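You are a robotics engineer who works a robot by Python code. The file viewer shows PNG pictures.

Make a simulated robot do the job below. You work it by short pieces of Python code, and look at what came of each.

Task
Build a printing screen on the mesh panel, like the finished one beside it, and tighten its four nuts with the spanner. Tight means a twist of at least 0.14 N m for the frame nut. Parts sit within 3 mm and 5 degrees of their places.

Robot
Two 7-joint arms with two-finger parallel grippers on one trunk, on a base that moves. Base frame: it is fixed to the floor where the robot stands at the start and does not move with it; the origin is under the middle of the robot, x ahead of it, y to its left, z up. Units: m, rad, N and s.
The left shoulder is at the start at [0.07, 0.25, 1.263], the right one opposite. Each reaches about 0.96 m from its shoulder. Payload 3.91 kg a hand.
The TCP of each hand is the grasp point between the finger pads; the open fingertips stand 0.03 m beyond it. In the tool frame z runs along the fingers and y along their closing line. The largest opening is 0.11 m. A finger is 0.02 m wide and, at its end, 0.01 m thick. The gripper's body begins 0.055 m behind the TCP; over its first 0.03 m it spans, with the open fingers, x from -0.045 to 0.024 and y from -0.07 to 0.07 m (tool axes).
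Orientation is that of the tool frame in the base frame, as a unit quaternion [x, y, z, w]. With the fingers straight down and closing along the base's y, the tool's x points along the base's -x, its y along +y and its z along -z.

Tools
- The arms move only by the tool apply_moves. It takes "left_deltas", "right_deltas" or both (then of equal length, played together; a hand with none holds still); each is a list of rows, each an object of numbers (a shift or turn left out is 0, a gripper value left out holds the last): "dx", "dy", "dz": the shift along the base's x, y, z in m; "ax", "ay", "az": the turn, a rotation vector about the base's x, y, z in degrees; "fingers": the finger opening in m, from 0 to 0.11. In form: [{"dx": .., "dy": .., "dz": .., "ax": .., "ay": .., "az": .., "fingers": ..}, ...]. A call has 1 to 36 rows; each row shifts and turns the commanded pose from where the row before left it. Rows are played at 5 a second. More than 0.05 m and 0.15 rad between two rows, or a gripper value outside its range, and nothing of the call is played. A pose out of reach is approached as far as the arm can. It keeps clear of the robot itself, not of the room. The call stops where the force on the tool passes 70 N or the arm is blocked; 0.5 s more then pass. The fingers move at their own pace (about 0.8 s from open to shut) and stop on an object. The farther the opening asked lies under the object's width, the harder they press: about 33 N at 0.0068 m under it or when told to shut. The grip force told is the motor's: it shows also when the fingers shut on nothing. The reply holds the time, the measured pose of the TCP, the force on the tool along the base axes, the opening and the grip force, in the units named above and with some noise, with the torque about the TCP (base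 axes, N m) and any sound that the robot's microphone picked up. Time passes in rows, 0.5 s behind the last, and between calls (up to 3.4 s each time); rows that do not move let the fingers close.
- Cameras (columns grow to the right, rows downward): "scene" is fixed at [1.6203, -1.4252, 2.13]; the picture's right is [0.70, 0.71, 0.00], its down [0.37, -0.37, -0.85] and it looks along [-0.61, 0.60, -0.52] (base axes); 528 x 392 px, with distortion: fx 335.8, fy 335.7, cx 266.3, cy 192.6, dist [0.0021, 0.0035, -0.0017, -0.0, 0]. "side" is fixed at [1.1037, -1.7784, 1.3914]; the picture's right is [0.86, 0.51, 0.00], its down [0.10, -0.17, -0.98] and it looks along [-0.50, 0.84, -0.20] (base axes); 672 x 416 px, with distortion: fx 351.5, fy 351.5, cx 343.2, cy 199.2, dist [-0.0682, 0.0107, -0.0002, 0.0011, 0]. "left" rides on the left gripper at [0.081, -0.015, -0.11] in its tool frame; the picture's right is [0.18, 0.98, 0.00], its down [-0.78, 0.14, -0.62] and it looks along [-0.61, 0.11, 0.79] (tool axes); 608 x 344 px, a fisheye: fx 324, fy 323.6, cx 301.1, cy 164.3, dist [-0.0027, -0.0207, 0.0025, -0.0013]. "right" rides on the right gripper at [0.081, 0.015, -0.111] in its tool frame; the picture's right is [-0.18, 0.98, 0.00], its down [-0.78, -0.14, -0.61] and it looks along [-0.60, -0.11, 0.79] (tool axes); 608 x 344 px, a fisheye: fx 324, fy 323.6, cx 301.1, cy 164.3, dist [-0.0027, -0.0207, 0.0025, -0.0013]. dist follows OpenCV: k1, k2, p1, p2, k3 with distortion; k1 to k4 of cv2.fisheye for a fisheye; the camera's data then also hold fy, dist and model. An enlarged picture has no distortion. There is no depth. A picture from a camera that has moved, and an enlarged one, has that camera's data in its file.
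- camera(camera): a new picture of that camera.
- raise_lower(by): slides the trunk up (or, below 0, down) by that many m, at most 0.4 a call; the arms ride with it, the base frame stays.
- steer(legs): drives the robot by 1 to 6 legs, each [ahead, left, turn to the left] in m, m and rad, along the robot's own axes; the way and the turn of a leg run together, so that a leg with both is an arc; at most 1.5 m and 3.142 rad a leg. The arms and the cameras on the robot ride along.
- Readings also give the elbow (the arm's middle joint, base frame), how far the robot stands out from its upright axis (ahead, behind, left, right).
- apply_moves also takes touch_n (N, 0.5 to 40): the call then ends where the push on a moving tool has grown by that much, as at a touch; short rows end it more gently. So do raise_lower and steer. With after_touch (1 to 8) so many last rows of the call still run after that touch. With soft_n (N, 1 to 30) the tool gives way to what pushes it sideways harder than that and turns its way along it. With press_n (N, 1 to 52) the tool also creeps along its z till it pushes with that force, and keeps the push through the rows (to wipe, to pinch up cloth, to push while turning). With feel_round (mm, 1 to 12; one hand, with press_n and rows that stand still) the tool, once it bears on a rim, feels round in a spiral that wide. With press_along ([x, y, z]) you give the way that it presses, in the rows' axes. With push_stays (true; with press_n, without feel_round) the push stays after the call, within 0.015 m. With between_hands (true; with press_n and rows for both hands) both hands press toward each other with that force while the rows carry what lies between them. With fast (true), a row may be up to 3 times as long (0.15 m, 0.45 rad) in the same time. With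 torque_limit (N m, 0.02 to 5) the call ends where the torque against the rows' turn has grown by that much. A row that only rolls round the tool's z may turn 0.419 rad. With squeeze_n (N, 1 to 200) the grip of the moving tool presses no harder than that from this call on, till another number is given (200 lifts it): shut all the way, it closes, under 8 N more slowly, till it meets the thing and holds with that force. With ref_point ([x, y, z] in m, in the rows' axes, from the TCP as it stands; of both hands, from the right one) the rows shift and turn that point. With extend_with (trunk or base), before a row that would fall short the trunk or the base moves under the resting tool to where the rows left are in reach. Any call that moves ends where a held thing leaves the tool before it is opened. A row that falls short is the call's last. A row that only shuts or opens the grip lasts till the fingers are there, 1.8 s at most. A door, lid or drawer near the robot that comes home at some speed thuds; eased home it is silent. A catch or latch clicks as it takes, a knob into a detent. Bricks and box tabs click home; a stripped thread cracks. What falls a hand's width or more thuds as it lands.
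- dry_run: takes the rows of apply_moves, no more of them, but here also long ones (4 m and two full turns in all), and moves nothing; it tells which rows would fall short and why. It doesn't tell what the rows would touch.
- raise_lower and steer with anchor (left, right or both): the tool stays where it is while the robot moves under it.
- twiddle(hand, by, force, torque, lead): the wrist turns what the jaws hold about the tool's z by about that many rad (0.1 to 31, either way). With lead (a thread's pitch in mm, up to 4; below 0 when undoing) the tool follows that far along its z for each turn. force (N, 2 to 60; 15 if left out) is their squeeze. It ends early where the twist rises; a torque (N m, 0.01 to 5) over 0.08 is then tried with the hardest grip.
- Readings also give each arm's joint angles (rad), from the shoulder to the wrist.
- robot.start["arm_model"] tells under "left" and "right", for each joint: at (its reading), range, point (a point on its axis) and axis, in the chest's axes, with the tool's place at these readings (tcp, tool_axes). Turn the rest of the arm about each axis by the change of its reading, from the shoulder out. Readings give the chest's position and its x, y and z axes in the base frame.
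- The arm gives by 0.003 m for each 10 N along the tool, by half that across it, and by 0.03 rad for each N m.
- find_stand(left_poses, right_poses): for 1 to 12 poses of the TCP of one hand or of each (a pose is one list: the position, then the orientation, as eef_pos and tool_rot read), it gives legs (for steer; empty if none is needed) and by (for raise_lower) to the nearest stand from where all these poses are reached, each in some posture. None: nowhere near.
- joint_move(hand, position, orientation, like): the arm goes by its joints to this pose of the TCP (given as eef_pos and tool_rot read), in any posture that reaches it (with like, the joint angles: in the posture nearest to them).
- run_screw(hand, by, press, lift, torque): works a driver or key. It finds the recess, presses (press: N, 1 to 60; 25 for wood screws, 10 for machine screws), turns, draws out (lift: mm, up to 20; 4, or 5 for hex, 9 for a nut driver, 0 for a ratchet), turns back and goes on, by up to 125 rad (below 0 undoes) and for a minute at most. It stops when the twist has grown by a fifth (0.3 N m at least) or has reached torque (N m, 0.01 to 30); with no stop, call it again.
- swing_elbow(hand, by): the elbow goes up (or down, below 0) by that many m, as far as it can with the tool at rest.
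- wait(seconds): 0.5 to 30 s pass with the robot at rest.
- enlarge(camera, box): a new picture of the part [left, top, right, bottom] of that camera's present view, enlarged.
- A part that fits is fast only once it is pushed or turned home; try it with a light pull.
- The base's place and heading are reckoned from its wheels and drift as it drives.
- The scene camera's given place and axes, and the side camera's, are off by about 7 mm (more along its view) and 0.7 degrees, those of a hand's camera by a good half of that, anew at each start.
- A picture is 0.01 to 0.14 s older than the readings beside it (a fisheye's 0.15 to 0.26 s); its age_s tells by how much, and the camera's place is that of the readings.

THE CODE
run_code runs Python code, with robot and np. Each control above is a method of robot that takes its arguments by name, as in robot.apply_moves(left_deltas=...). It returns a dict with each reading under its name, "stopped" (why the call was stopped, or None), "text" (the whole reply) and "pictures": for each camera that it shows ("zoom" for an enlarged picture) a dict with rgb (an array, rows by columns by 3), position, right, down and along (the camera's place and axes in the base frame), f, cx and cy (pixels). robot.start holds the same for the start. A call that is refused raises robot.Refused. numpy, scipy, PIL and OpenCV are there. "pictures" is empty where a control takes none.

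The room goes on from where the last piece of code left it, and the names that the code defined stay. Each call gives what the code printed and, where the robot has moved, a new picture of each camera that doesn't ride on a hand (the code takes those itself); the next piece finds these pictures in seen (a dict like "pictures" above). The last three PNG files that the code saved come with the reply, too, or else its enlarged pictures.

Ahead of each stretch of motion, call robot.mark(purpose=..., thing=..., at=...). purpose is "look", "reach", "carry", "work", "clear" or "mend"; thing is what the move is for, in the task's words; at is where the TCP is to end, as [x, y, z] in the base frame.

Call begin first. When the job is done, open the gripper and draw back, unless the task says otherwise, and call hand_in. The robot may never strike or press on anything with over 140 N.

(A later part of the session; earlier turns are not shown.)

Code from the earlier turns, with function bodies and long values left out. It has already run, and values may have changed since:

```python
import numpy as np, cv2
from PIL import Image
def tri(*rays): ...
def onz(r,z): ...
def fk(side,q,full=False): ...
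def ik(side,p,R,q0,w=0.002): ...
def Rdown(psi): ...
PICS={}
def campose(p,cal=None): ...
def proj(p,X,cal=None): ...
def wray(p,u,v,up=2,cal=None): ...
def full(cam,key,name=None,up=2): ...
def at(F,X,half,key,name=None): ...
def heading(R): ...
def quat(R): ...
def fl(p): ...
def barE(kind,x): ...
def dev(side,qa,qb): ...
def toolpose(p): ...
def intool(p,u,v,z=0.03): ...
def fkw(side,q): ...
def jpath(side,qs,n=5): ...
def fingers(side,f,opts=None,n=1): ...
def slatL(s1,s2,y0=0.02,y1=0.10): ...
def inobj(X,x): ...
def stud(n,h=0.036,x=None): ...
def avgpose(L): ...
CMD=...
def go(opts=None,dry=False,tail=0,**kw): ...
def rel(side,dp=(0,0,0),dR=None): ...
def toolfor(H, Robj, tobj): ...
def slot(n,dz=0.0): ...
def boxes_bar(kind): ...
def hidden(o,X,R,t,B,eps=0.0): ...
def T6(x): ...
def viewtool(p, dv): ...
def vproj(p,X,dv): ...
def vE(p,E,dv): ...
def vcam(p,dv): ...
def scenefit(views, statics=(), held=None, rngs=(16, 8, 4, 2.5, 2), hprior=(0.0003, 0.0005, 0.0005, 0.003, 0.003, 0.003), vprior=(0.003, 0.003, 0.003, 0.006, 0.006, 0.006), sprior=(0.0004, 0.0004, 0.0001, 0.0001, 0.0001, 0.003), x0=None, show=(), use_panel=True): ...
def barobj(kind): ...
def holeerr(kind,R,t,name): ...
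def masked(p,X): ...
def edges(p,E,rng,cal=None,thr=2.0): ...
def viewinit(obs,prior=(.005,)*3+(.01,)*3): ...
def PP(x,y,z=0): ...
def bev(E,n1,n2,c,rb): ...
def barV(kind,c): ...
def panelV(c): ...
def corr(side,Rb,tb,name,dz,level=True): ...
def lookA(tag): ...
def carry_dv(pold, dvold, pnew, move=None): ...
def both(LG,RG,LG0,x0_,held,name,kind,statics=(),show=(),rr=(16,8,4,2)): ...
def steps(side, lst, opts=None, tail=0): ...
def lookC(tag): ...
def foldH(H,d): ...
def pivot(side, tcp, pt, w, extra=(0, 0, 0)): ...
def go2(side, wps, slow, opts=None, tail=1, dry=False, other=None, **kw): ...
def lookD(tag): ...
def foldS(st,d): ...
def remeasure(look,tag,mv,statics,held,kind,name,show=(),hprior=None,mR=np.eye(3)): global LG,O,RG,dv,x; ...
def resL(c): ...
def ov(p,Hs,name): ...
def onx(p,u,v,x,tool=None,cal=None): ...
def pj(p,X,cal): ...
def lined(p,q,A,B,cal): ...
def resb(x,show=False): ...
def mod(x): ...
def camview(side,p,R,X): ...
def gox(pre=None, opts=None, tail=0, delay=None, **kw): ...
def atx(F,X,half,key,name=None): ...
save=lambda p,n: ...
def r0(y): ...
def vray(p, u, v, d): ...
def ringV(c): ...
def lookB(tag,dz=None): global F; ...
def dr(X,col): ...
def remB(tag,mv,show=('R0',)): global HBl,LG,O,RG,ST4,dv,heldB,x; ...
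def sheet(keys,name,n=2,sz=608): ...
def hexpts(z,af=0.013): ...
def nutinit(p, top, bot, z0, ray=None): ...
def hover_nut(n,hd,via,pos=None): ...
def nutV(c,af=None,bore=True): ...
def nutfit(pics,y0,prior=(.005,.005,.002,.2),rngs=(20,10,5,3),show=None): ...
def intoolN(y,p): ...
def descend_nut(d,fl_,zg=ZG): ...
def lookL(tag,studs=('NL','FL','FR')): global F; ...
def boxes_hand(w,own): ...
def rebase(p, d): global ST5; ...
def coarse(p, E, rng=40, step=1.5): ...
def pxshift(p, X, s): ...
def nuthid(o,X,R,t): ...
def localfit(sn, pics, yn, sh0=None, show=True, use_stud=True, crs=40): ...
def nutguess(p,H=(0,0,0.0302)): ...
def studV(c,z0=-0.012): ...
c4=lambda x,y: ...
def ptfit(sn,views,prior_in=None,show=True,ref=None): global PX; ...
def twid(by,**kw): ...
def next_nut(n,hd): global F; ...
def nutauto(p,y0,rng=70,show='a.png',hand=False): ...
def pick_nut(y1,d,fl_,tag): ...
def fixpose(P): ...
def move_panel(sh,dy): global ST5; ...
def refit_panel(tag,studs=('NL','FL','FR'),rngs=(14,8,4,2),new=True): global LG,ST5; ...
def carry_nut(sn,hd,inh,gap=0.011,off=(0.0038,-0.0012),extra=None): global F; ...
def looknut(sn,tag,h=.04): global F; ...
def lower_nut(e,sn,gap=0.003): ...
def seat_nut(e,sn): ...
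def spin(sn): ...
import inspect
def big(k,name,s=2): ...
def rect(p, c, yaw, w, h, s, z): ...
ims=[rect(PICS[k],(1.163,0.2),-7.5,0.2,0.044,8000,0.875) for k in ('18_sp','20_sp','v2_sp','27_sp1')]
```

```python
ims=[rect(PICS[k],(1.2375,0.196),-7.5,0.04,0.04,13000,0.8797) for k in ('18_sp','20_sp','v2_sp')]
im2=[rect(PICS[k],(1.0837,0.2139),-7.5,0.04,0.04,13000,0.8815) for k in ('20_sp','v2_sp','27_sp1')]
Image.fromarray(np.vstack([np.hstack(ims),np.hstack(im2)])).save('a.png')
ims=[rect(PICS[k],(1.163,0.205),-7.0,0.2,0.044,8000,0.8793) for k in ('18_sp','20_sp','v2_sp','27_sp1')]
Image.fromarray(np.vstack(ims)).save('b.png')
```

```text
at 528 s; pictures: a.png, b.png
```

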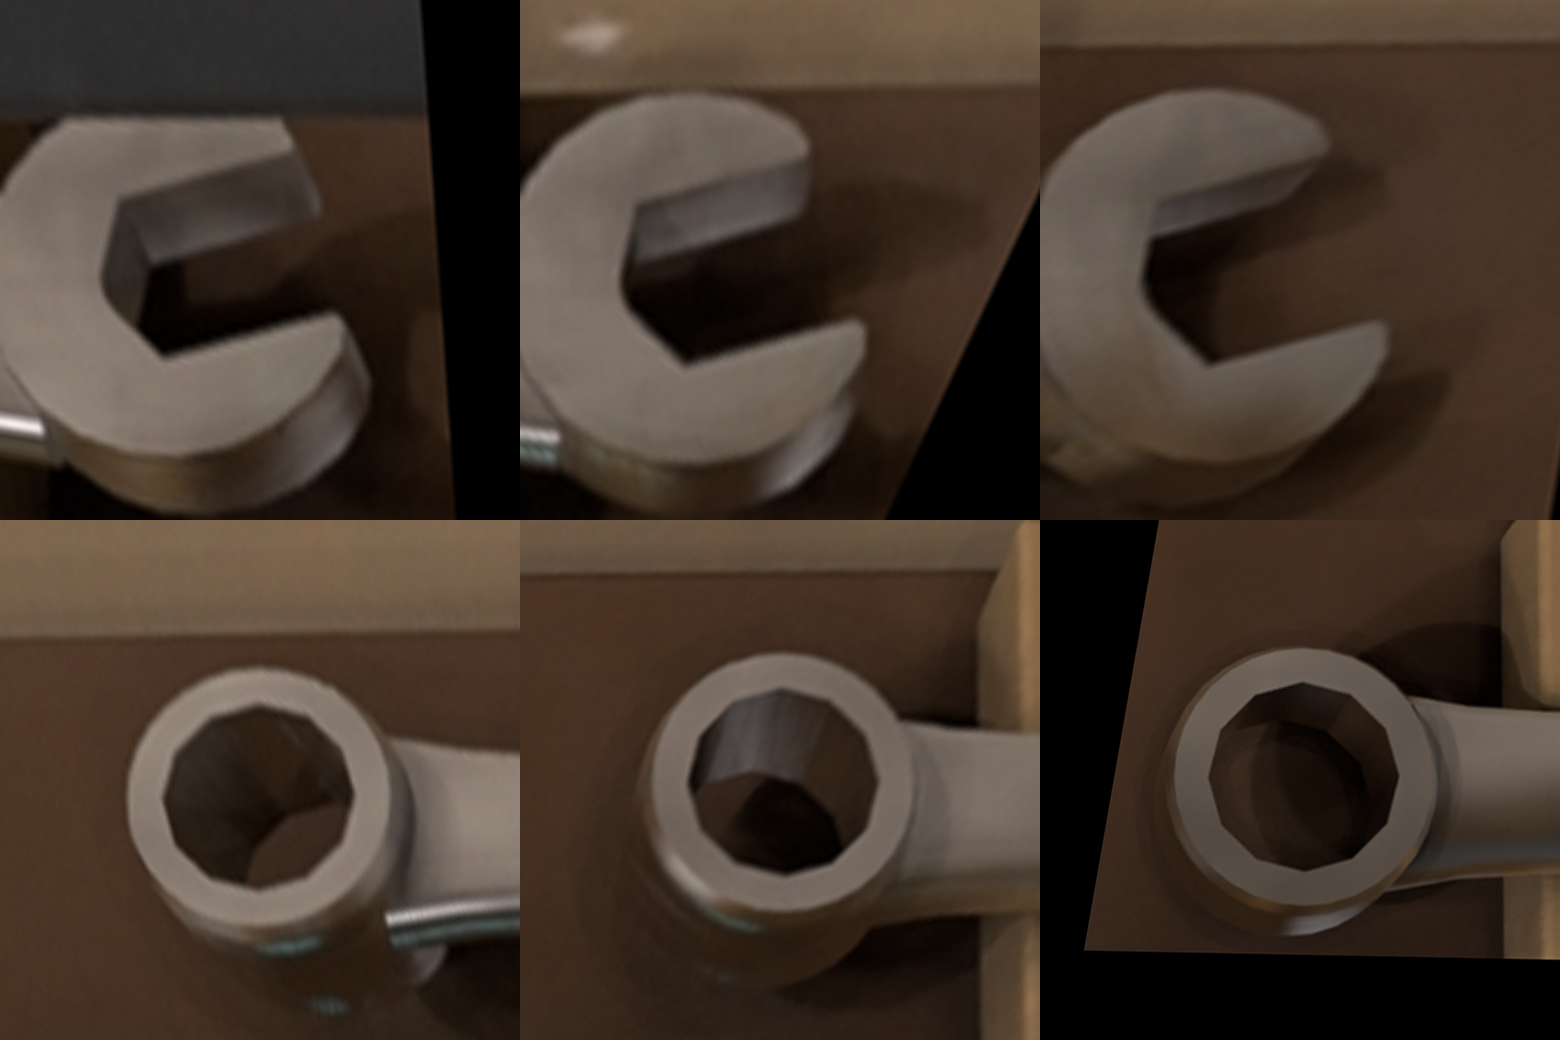

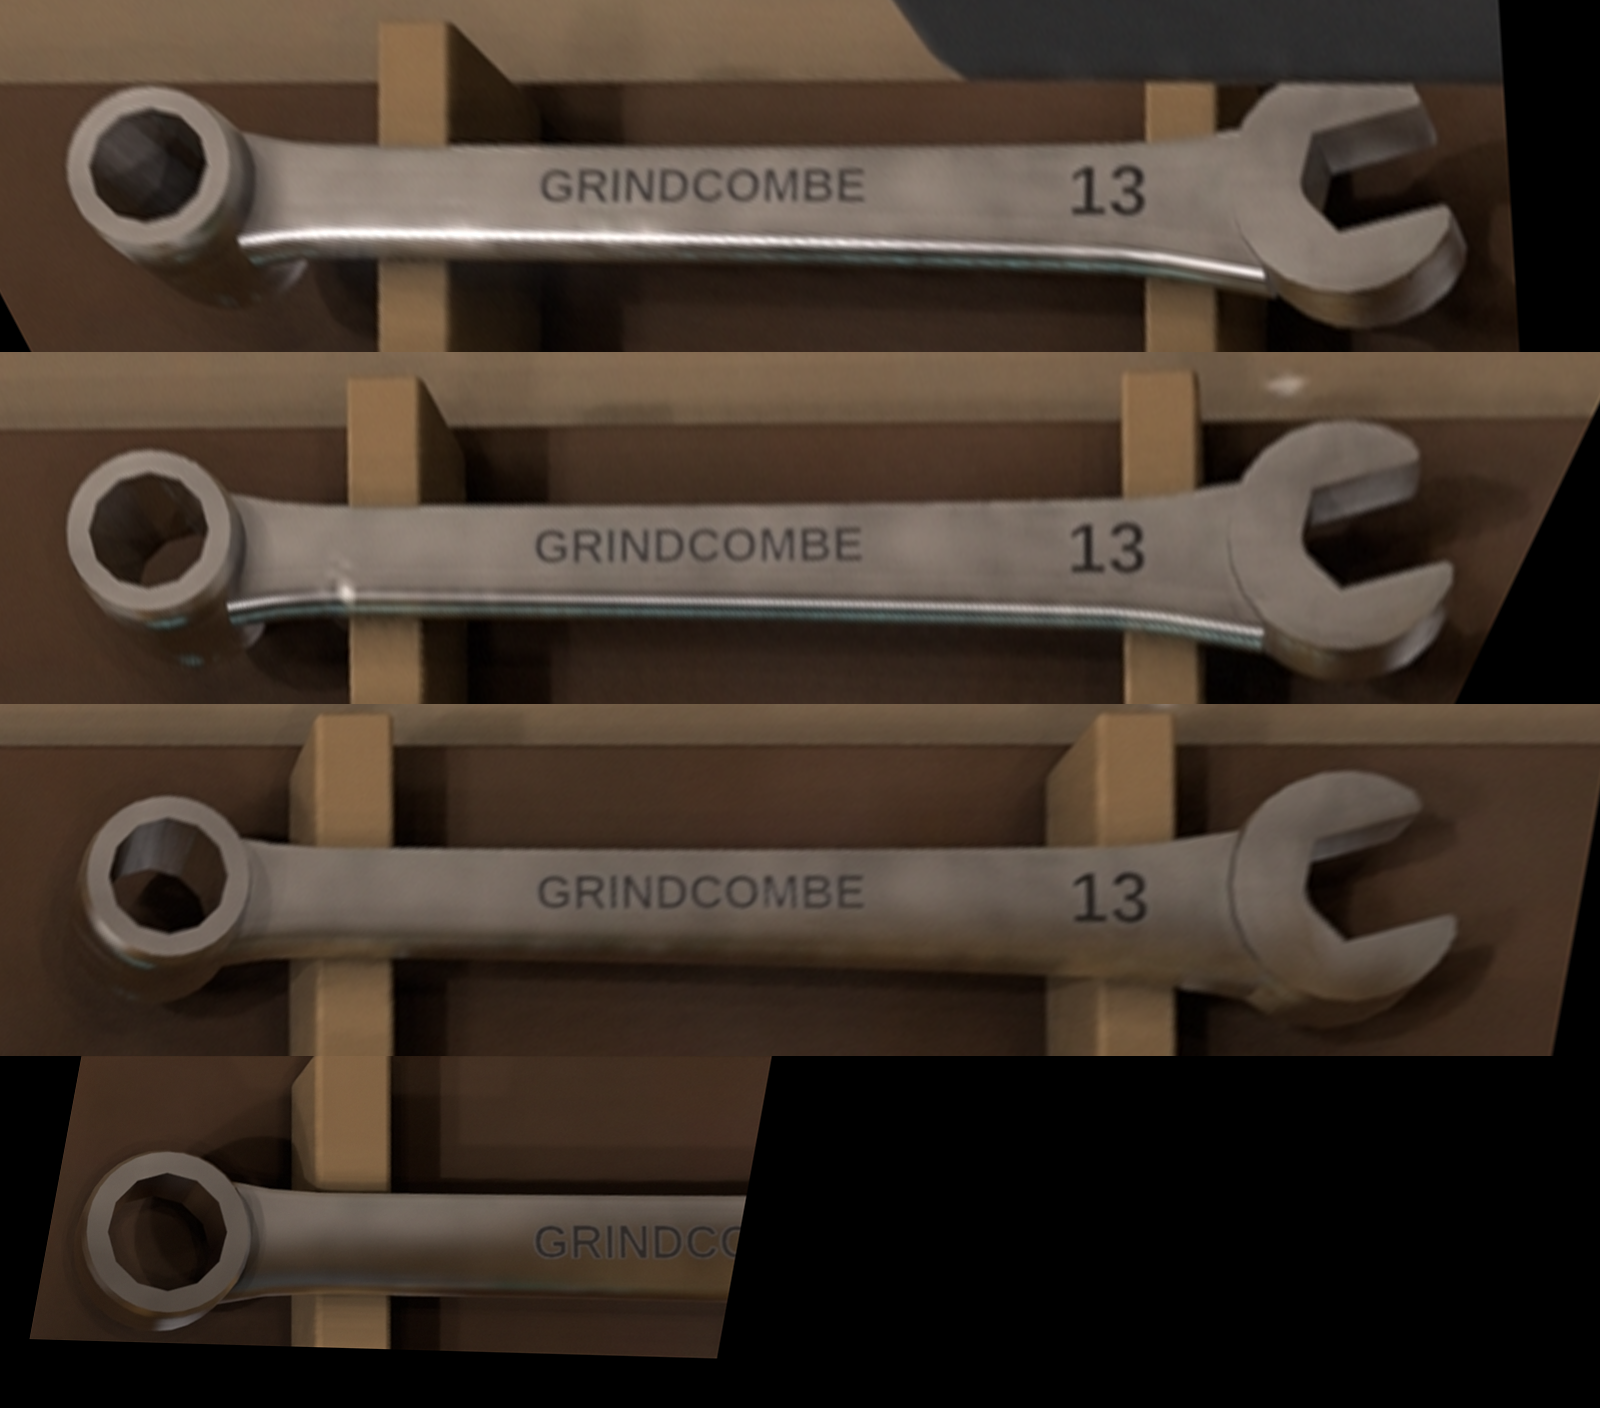

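```python
SPJ=np.array([1.2320,0.1958]); SPH=-7.0; SPZ=0.8768; LG_=0.047; ZS=0.0235
SP0=(SPJ.copy(),SPH,SPZ)
dirh=lambda h:np.array([np.cos(np.radians(h)),np.sin(np.radians(h)),0.0])
gS=np.r_[SPJ,SPZ+ZS]-LG_*dirh(SPH); print(gS)
pr,Rr=CMD['right']; h0=heading(Rr); p1=pr+[0,0,0.022]; d=gS-p1; d[2]=0; d/=np.linalg.norm(d)
slow=[(-0.0015,0.0015,-0.006),(-0.001,0.001,-0.004),(-0.0005,0.0005,-0.003)]
slow=[(0.0012,0.001,-0.006),(0.0008,0.0007,-0.004),(0.0004,0.0003,-0.003)]
ph=gS+[-0.001,-0.001,0.022]-np.sum(slow,0)
via=[(p1,Rdown(h0),0.027),(np.r_[(p1+d*0.06)[:2],0.96],Rdown(h0+(SPH-h0)*0.12),0.032),(np.r_[((p1+gS)/2)[:2],0.968],Rdown(h0+(SPH-h0)*0.55),0.032),(np.r_[(gS-d*0.045)[:2],0.958],Rdown(SPH-(SPH-h0)*0.05),0.032),(ph,Rdown(SPH),0.032)]
go2('right',via,slow,tail=2,dry=True)
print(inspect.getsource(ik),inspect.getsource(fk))
```

```text
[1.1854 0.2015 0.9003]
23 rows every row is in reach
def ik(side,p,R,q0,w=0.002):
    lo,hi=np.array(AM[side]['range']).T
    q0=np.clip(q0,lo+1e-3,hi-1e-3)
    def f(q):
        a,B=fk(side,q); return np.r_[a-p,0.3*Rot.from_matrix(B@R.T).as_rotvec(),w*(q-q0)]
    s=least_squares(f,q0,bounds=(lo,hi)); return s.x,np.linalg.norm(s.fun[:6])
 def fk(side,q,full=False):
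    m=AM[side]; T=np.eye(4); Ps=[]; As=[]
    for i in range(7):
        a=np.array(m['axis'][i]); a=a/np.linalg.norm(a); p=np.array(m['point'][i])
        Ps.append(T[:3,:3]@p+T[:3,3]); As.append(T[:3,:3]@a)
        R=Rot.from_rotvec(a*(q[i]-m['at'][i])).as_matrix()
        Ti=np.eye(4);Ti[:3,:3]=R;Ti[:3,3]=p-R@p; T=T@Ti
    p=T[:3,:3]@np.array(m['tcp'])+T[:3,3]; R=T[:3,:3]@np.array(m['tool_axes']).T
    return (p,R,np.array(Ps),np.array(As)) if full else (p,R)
at 528 s; pictures: scene, side
```

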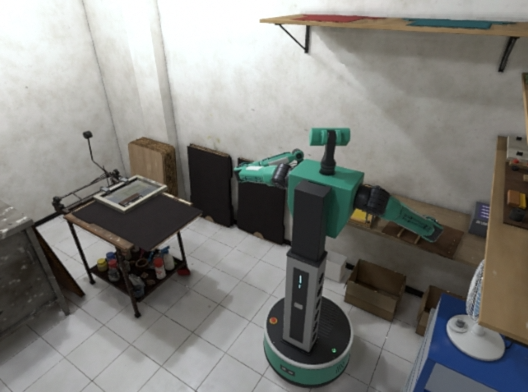

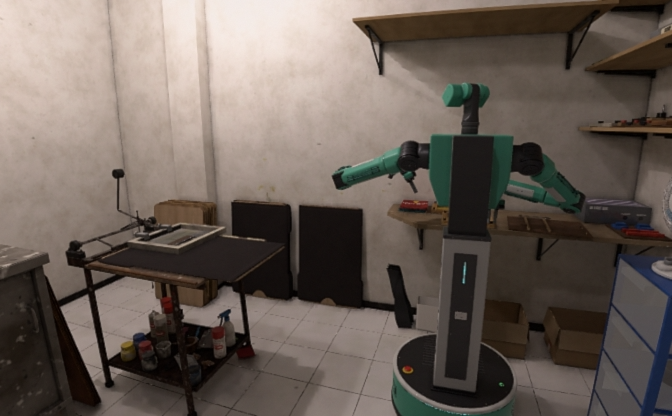

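```python
robot.mark(purpose='reach',thing='spanner',at=fl(gS))
go2('right',via,slow,tail=2)
F=full('right','sp_h','a.png'); z1=atx(F,np.r_[SPJ,0.879],50,'sp_h_j','b.png'); z2=at(F,np.r_[gS[:2]+0.012*dirh(SPH)[:2],0.879],60,'sp_h_s','c.png')
```

```text
right [1.1851 0.2024 0.9209] hd -7.31 zax [ 0.0035 -0.0028 -1.    ] F [ 0.1  0.9 -0.4] T [ 0.02 -0.04 -0.02] w 0.0315 g 0.1  err mm [ 0.7264  1.8452 -1.4   ] deg [-0.1577 -0.2021 -0.3103] 
   q [0.86, 0.827, -0.747, 1.274, -2.089, 1.66, 1.937] elb [ 1.255  -0.1661  1.0891]
  t 533.1 chest z 1.2616 {'stopped': None, 'left_mean force': [-0.23, -0.41, 0.24], 'right_mean force': [-0.07, 0.03, 0.27], "right joints allow a turn about the tool's z of": [1.396, -4.887]}
at 533 s; pictures: scene, side, a.png, b.png, c.png
```

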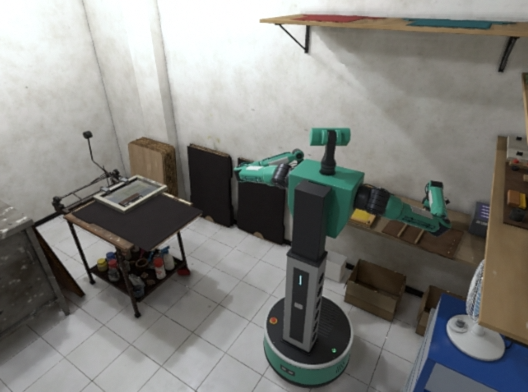

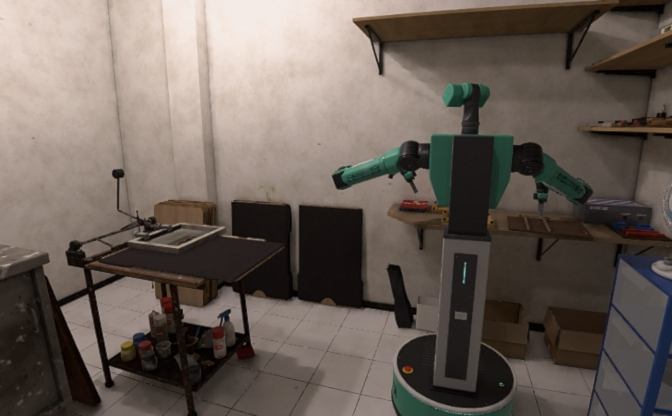

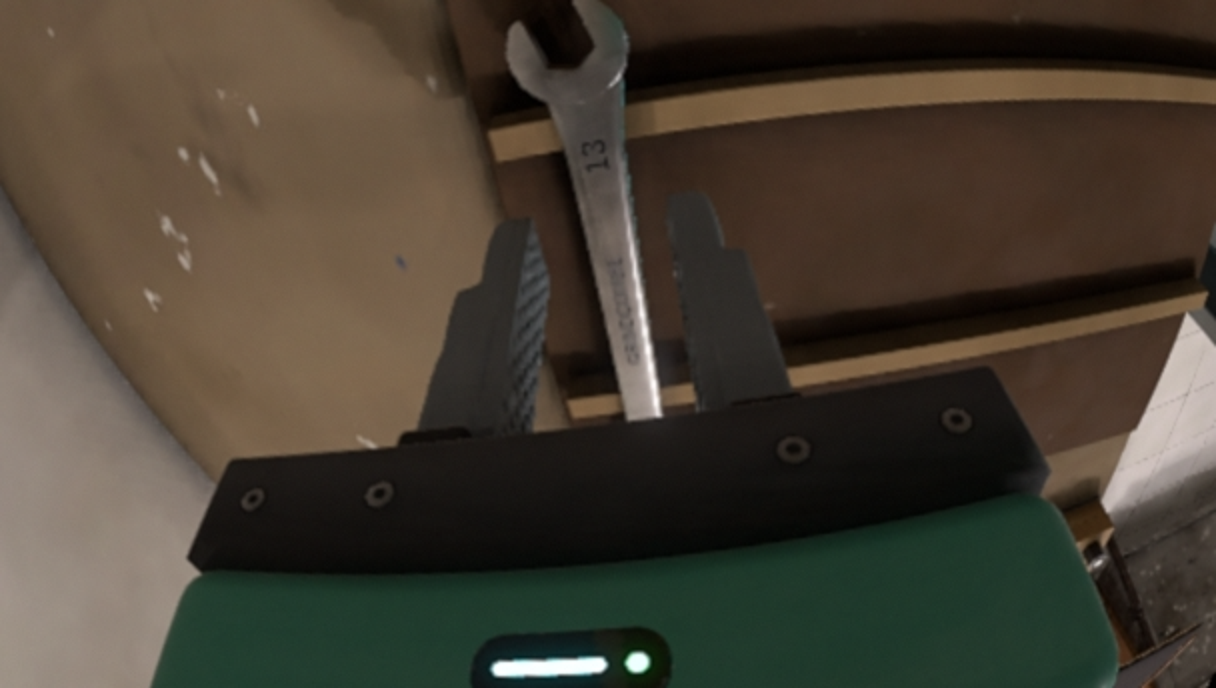

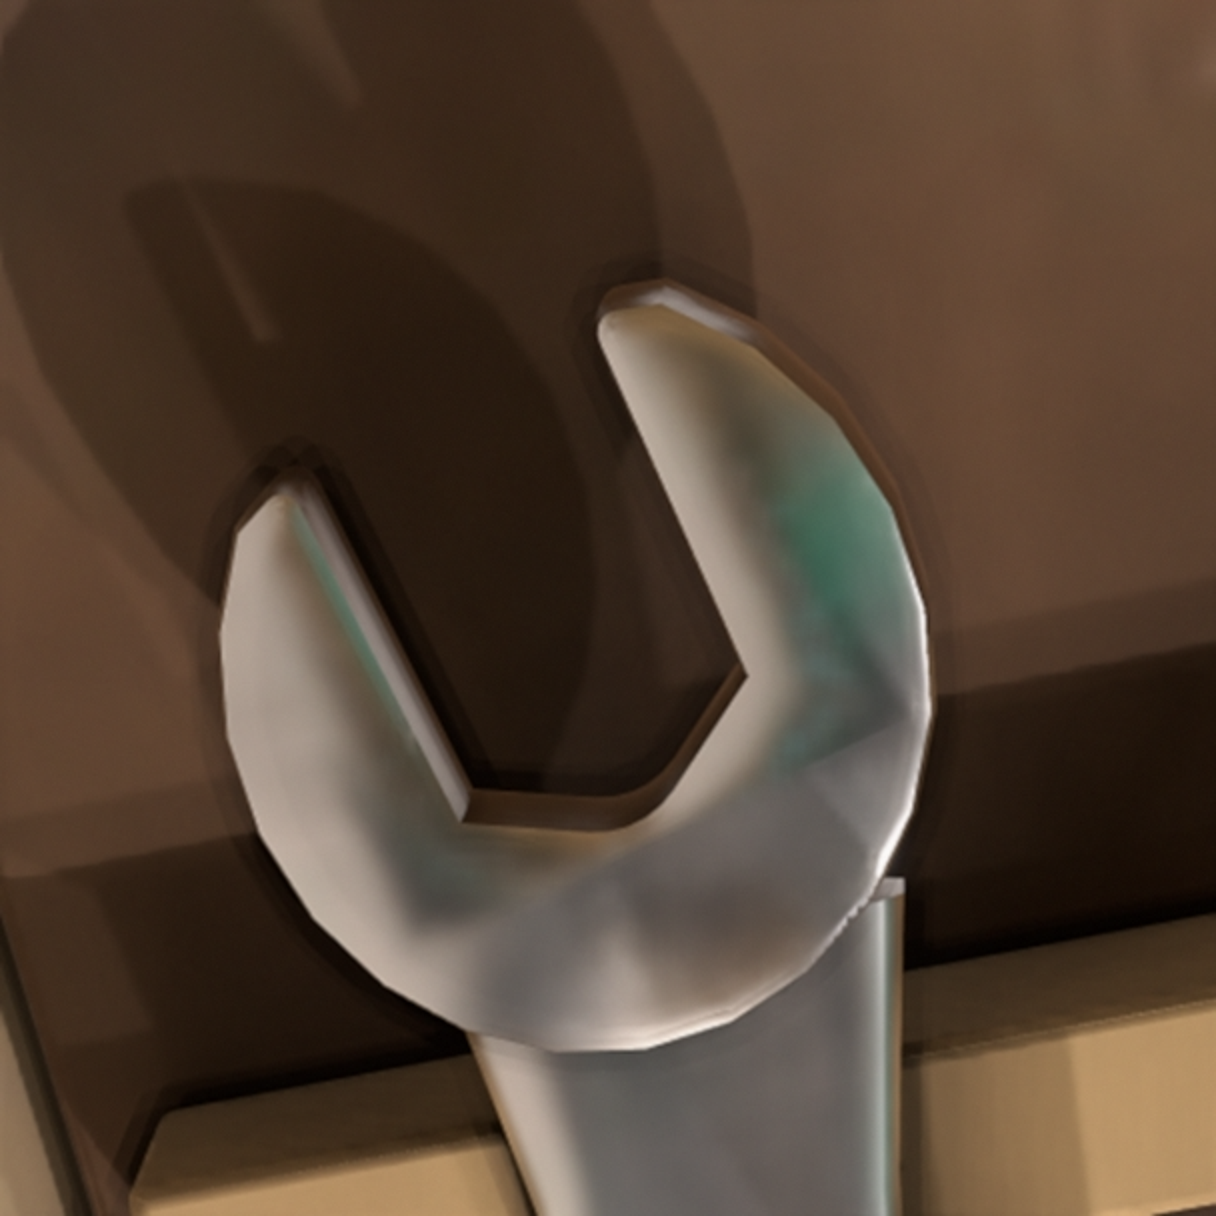

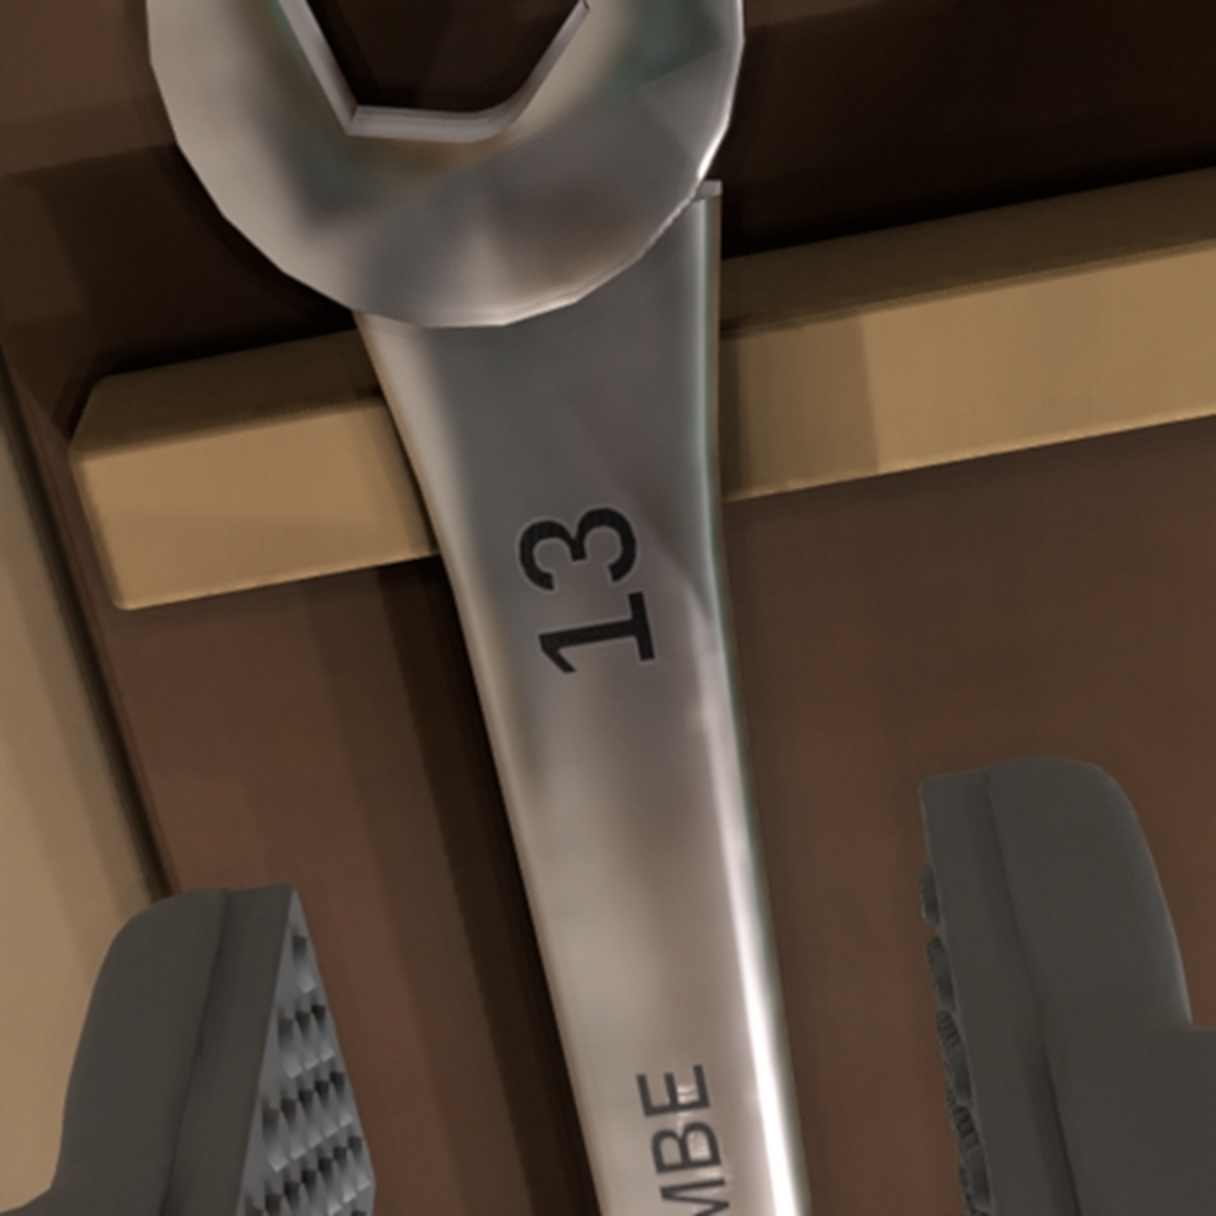

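```python
t_,R_=toolpose(z1); print(t_,heading(R_))
for z in (0.878,0.8795,0.881):
    A_=onz(wray(z1,463,821),z); B_=onz(wray(z1,747,676),z); a_=onz(wray(z1,291,495),z); b_=onz(wray(z1,598,334),z); E_=onz(wray(z2,703,1064),z-0.0004)
    ax=(a_-A_)/np.linalg.norm(a_-A_)+(b_-B_)/np.linalg.norm(b_-B_); ax/=np.linalg.norm(ax); nn=np.array([-ax[1],ax[0],0])
    J=(A_+B_)/2+ax*0.00375
    print(z,'width',(A_-B_)@nn*1e3,(a_-b_)@nn*1e3,'len',(a_-A_)@ax*1e3,(b_-B_)@ax*1e3,'axis',np.degrees(np.arctan2(ax[1],ax[0])),'J',J,'E',E_,'JE',np.linalg.norm(J-E_),'tool',R_.T@(J-t_)*1e3)
print('old JE',np.linalg.norm(SPJ-[1.1706,0.2048]))
for k,q in {'18_sp':((129,648),(136,697)),'20_sp':((93,852),(131,880)),'v2_sp':((341,1098),(401,1070))}.items(): print(k,[onz(wray(PICS[k],*x),0.8795) for x in q])
z3=at(F,np.r_[gS[:2]-0.025*dirh(SPH)[:2],0.879],45,'sp_h_t')
ims=[rect(p_,(1.2,0.1997),-7.0,0.12,0.036,12000,0.8793) for p_ in (F,z1,z2,z3)]
Image.fromarray(np.vstack(ims)).save('a.png')
refit_panel('N4',studs=('NL','FL','NR'))
sheet(['N4_lNL','N4_lFL','N4_lNR'],'b.png',n=3,sz=608)
```

```text
[1.1849 0.2027 0.9205] -7.159313923605023
0.878 width 13.18059951371199 13.588170396169579 len 13.761634320636242 13.560114577943496 axis 8.331442417081716 J [1.2315 0.1985 0.878 ] E [1.1699 0.203  0.8776] JE 0.061769873707800085 tool [46.6304 -1.6482 42.6773]
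0.8795 width 13.053764287488088 13.457413167382382 len 13.629207870651689 13.429627326713053 axis 8.331442417081846 J [1.2318 0.1984 0.8795] E [1.1708 0.2028 0.8791] JE 0.0612130309584161 tool [46.9834 -1.5149 41.1786]
0.881 width 12.926929061264223 13.326655938595158 len 13.496781420667345 13.299140075482383 axis 8.331442417081732 J [1.2322 0.1982 0.881 ] E [1.1717 0.2025 0.8806] JE 0.060656189328762294 tool [47.3365 -1.3816 39.6799]
old JE 0.06205610364823099
18_sp [array([1.2285, 0.1894, 0.8795]), array([1.2274, 0.2019, 0.8795])]
20_sp [array([1.2294, 0.1894, 0.8795]), array([1.2272, 0.2012, 0.8795])]
v2_sp [array([1.2296, 0.1887, 0.8795]), array([1.2263, 0.1993, 0.8795])]
left view mm/mrad [-3.8   0.63 -0.01 -0.26  0.02  2.64] n 743 med px 0.1 <1px 0.98
  obj d [-0.01 -0.03 -0.02  0.   -0.    0.02] sd [0.19 0.14 0.09 0.1  0.1  0.97]
  obj d [-0.02  0.08  0.01  0.   -0.   -0.78] sd [0.14 0.16 0.09 0.1  0.1  1.13]
  obj d [-0.12 -0.02 -0.    0.    0.    0.01] sd [0.25 0.26 0.09 0.1  0.1  1.93]
  obj d [ 0.02  0.03  0.01  0.   -0.    0.18] sd [0.2  0.18 0.09 0.1  0.1  1.4 ]
panel [ 0.7654  0.0695  0.8526 -0.0089] [array([ 0.6396, -0.0244]), array([ 0.8896, -0.0266]), array([0.6413, 0.1656]), array([0.8913, 0.1634])]
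at 533 s; pictures: a.png, z1.png, b.png
```

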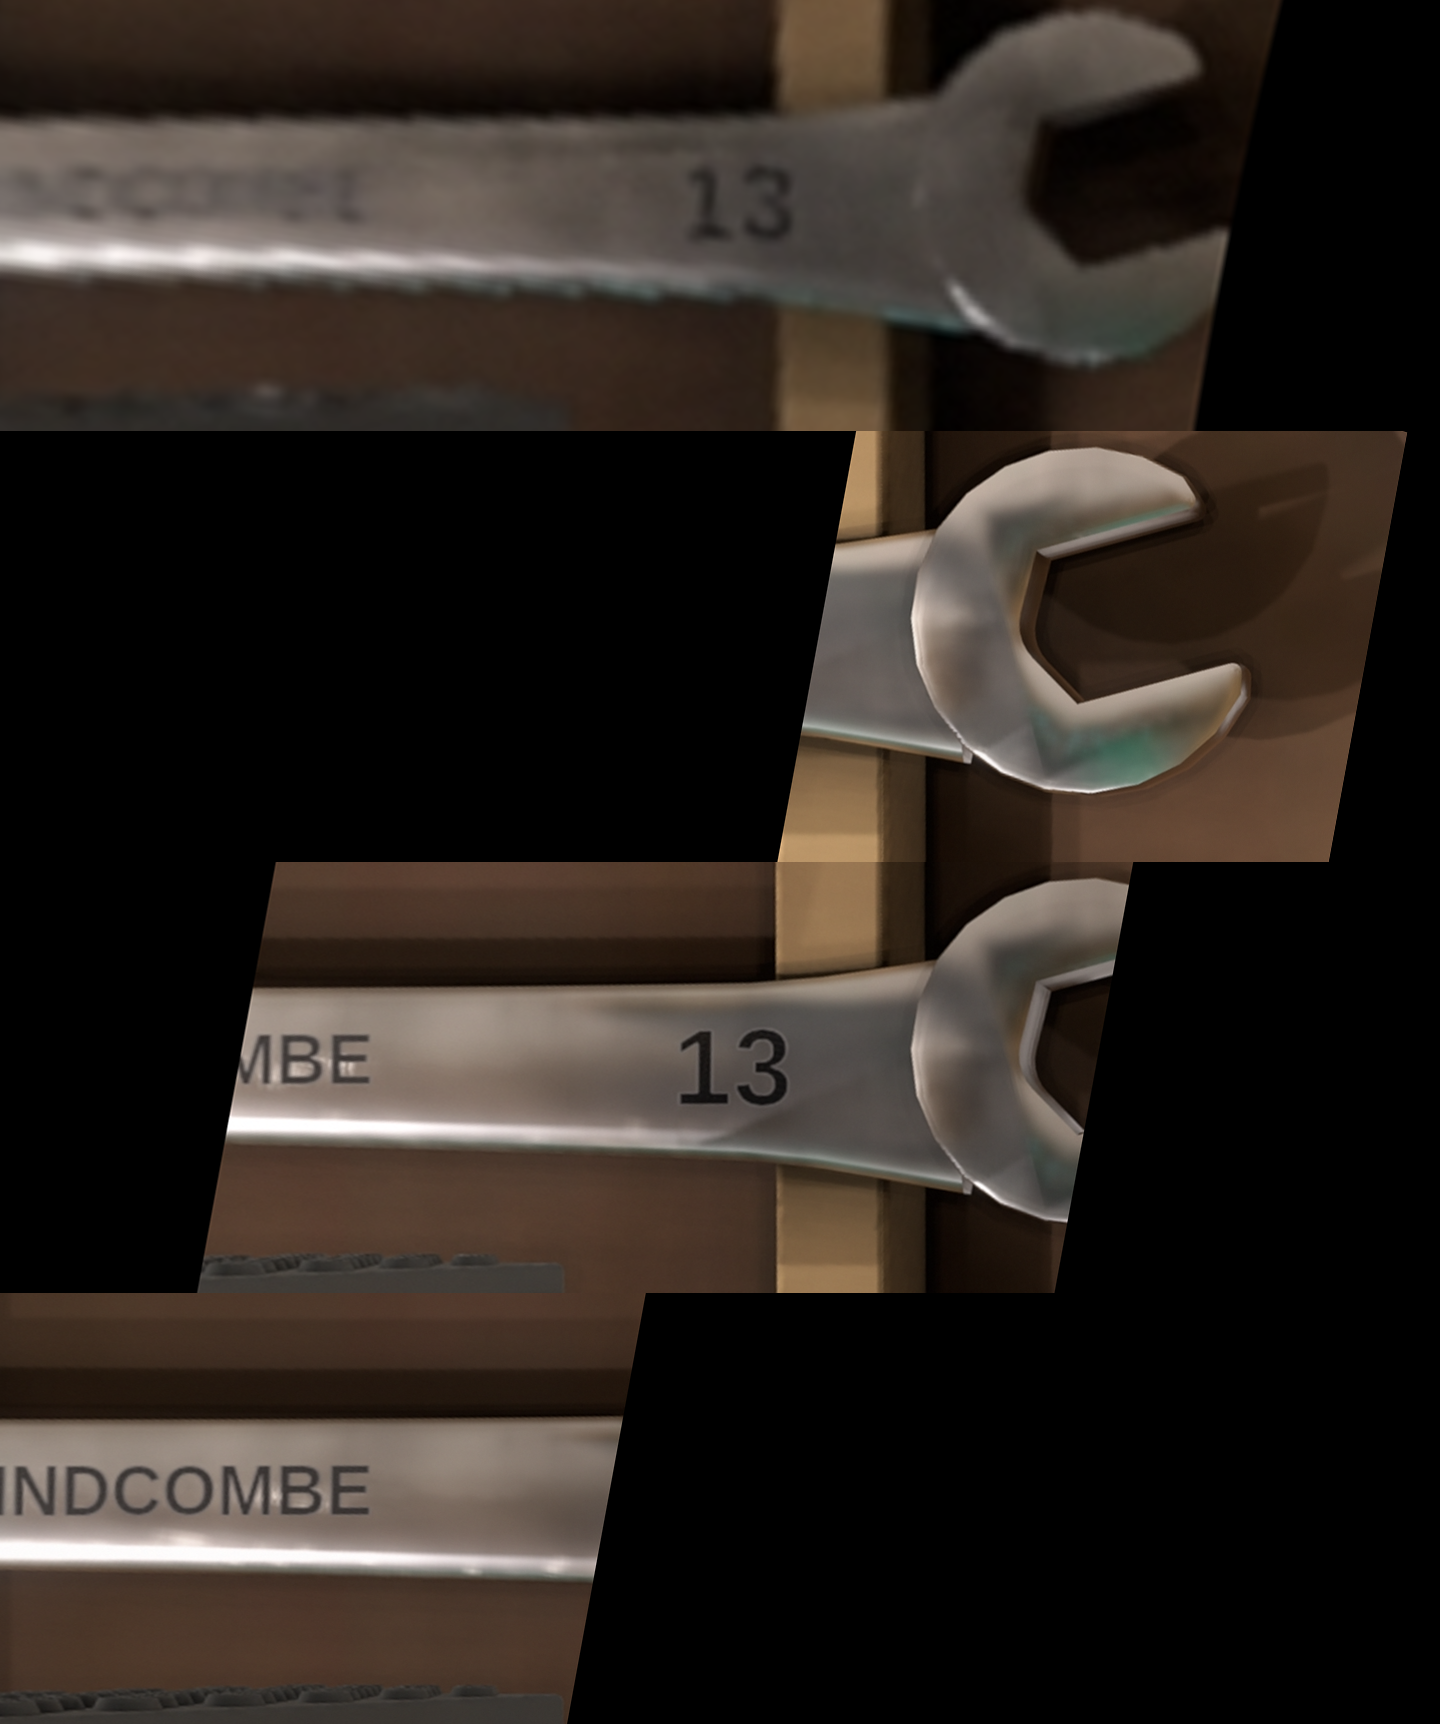

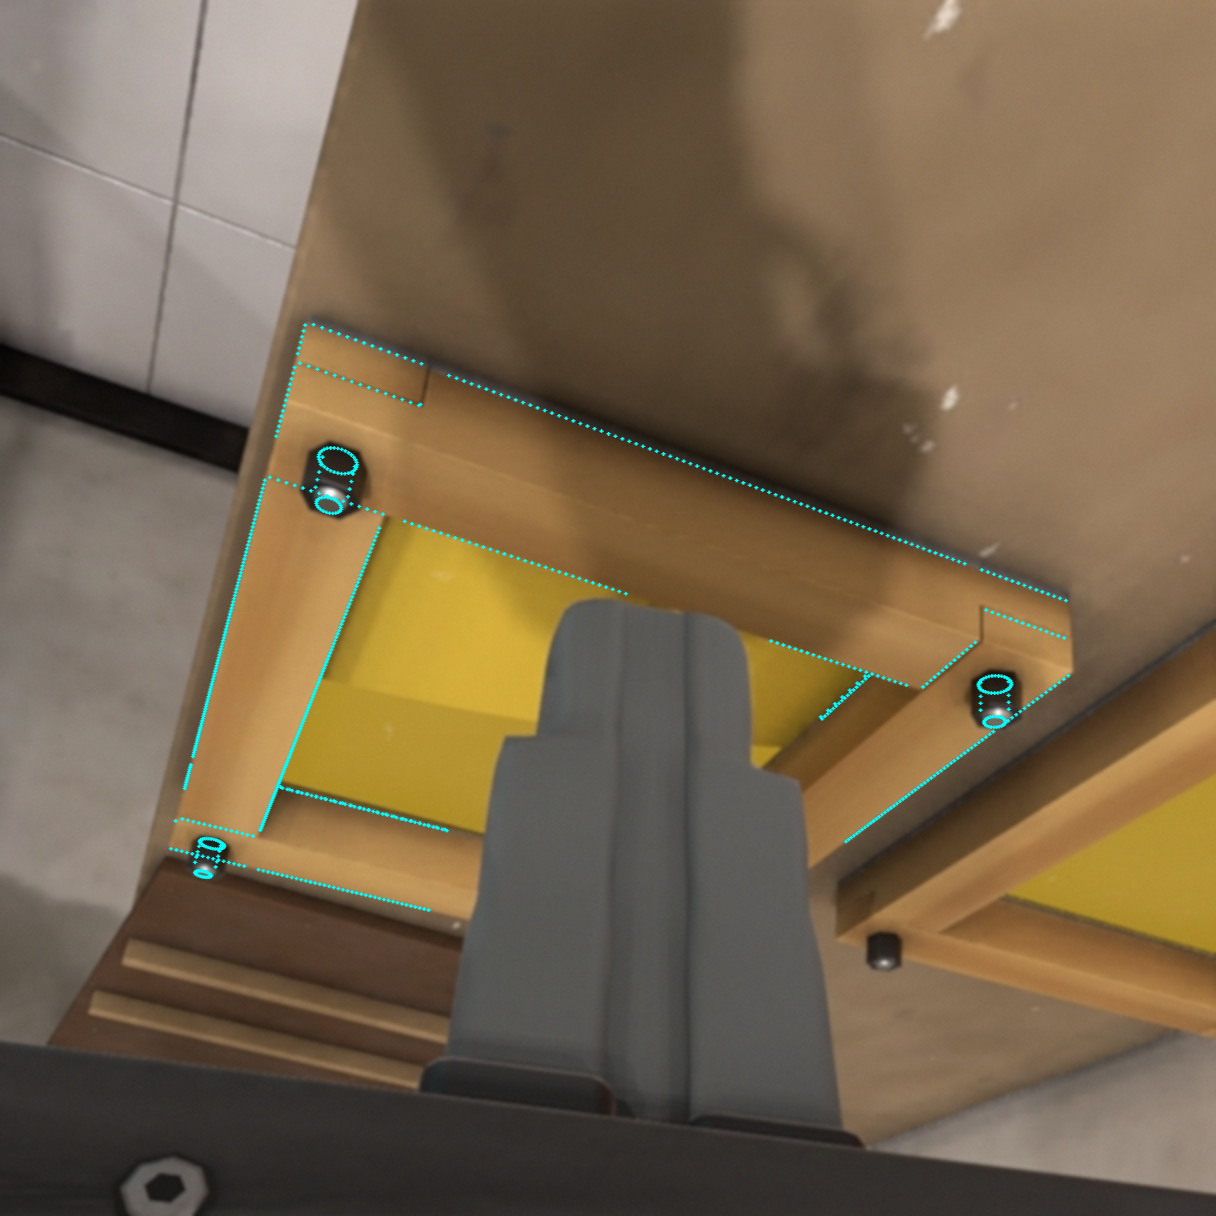

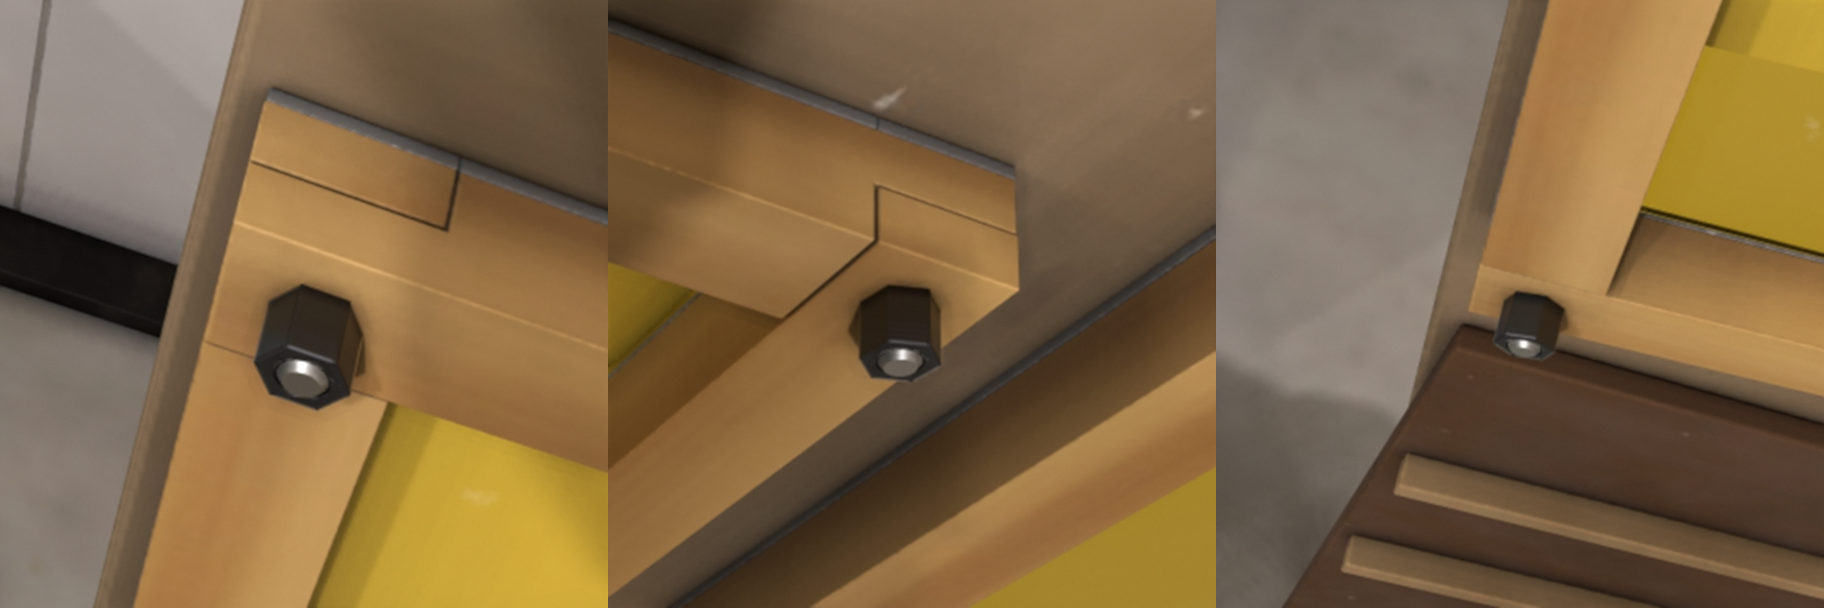

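```python
steps('right',[(0.0002,0,-0.005),(0.0002,0,-0.0065),(0.0001,0,-0.0047),(0,0,-0.003),(0,0,-0.0018)],opts=dict(touch_n=3),tail=2)
F=full('right','sp_g'); t_,R_=toolpose(F); z1=atx(F,t_+R_@[0.047,0,0.021],50,'sp_g_j','b.png'); z2=at(F,t_+R_@[0.012,0,0.021],60,'sp_g_s','c.png')
print(t_,heading(R_))
ims=[rect(p_,(t_+R_@[0.015,0,0.021])[:2],heading(R_),0.12,0.036,12000,t_[2]-0.0211) for p_ in (z1,z2)]
Image.fromarray(np.vstack(ims)).save('a.png')
```

```text
right [1.184  0.2012 0.9   ] hd -7.31 zax [ 0.0035 -0.0028 -1.    ] F [-0.3 -1.2  0.8] T [-0.    0.02  0.  ] w 0.0315 g 0.1  err mm [-0.8283  0.6887 -1.3   ] deg [-0.1577 -0.2021 -0.3103] 
   q [0.84, 0.817, -0.756, 1.248, -2.1, 1.62, 1.927] elb [ 1.2537 -0.1681  1.0833]
  t 534.8 chest z 1.2616 {'stopped': None, 'left_mean force': [-0.17, -0.06, -0.37], 'right_mean force': [-0.23, -0.27, -0.02], "right joints allow a turn about the tool's z of": [1.396, -4.887]}
[1.1846 0.202  0.8993] -7.279789899587039
at 535 s; pictures: scene, side, b.png, c.png, a.png
```

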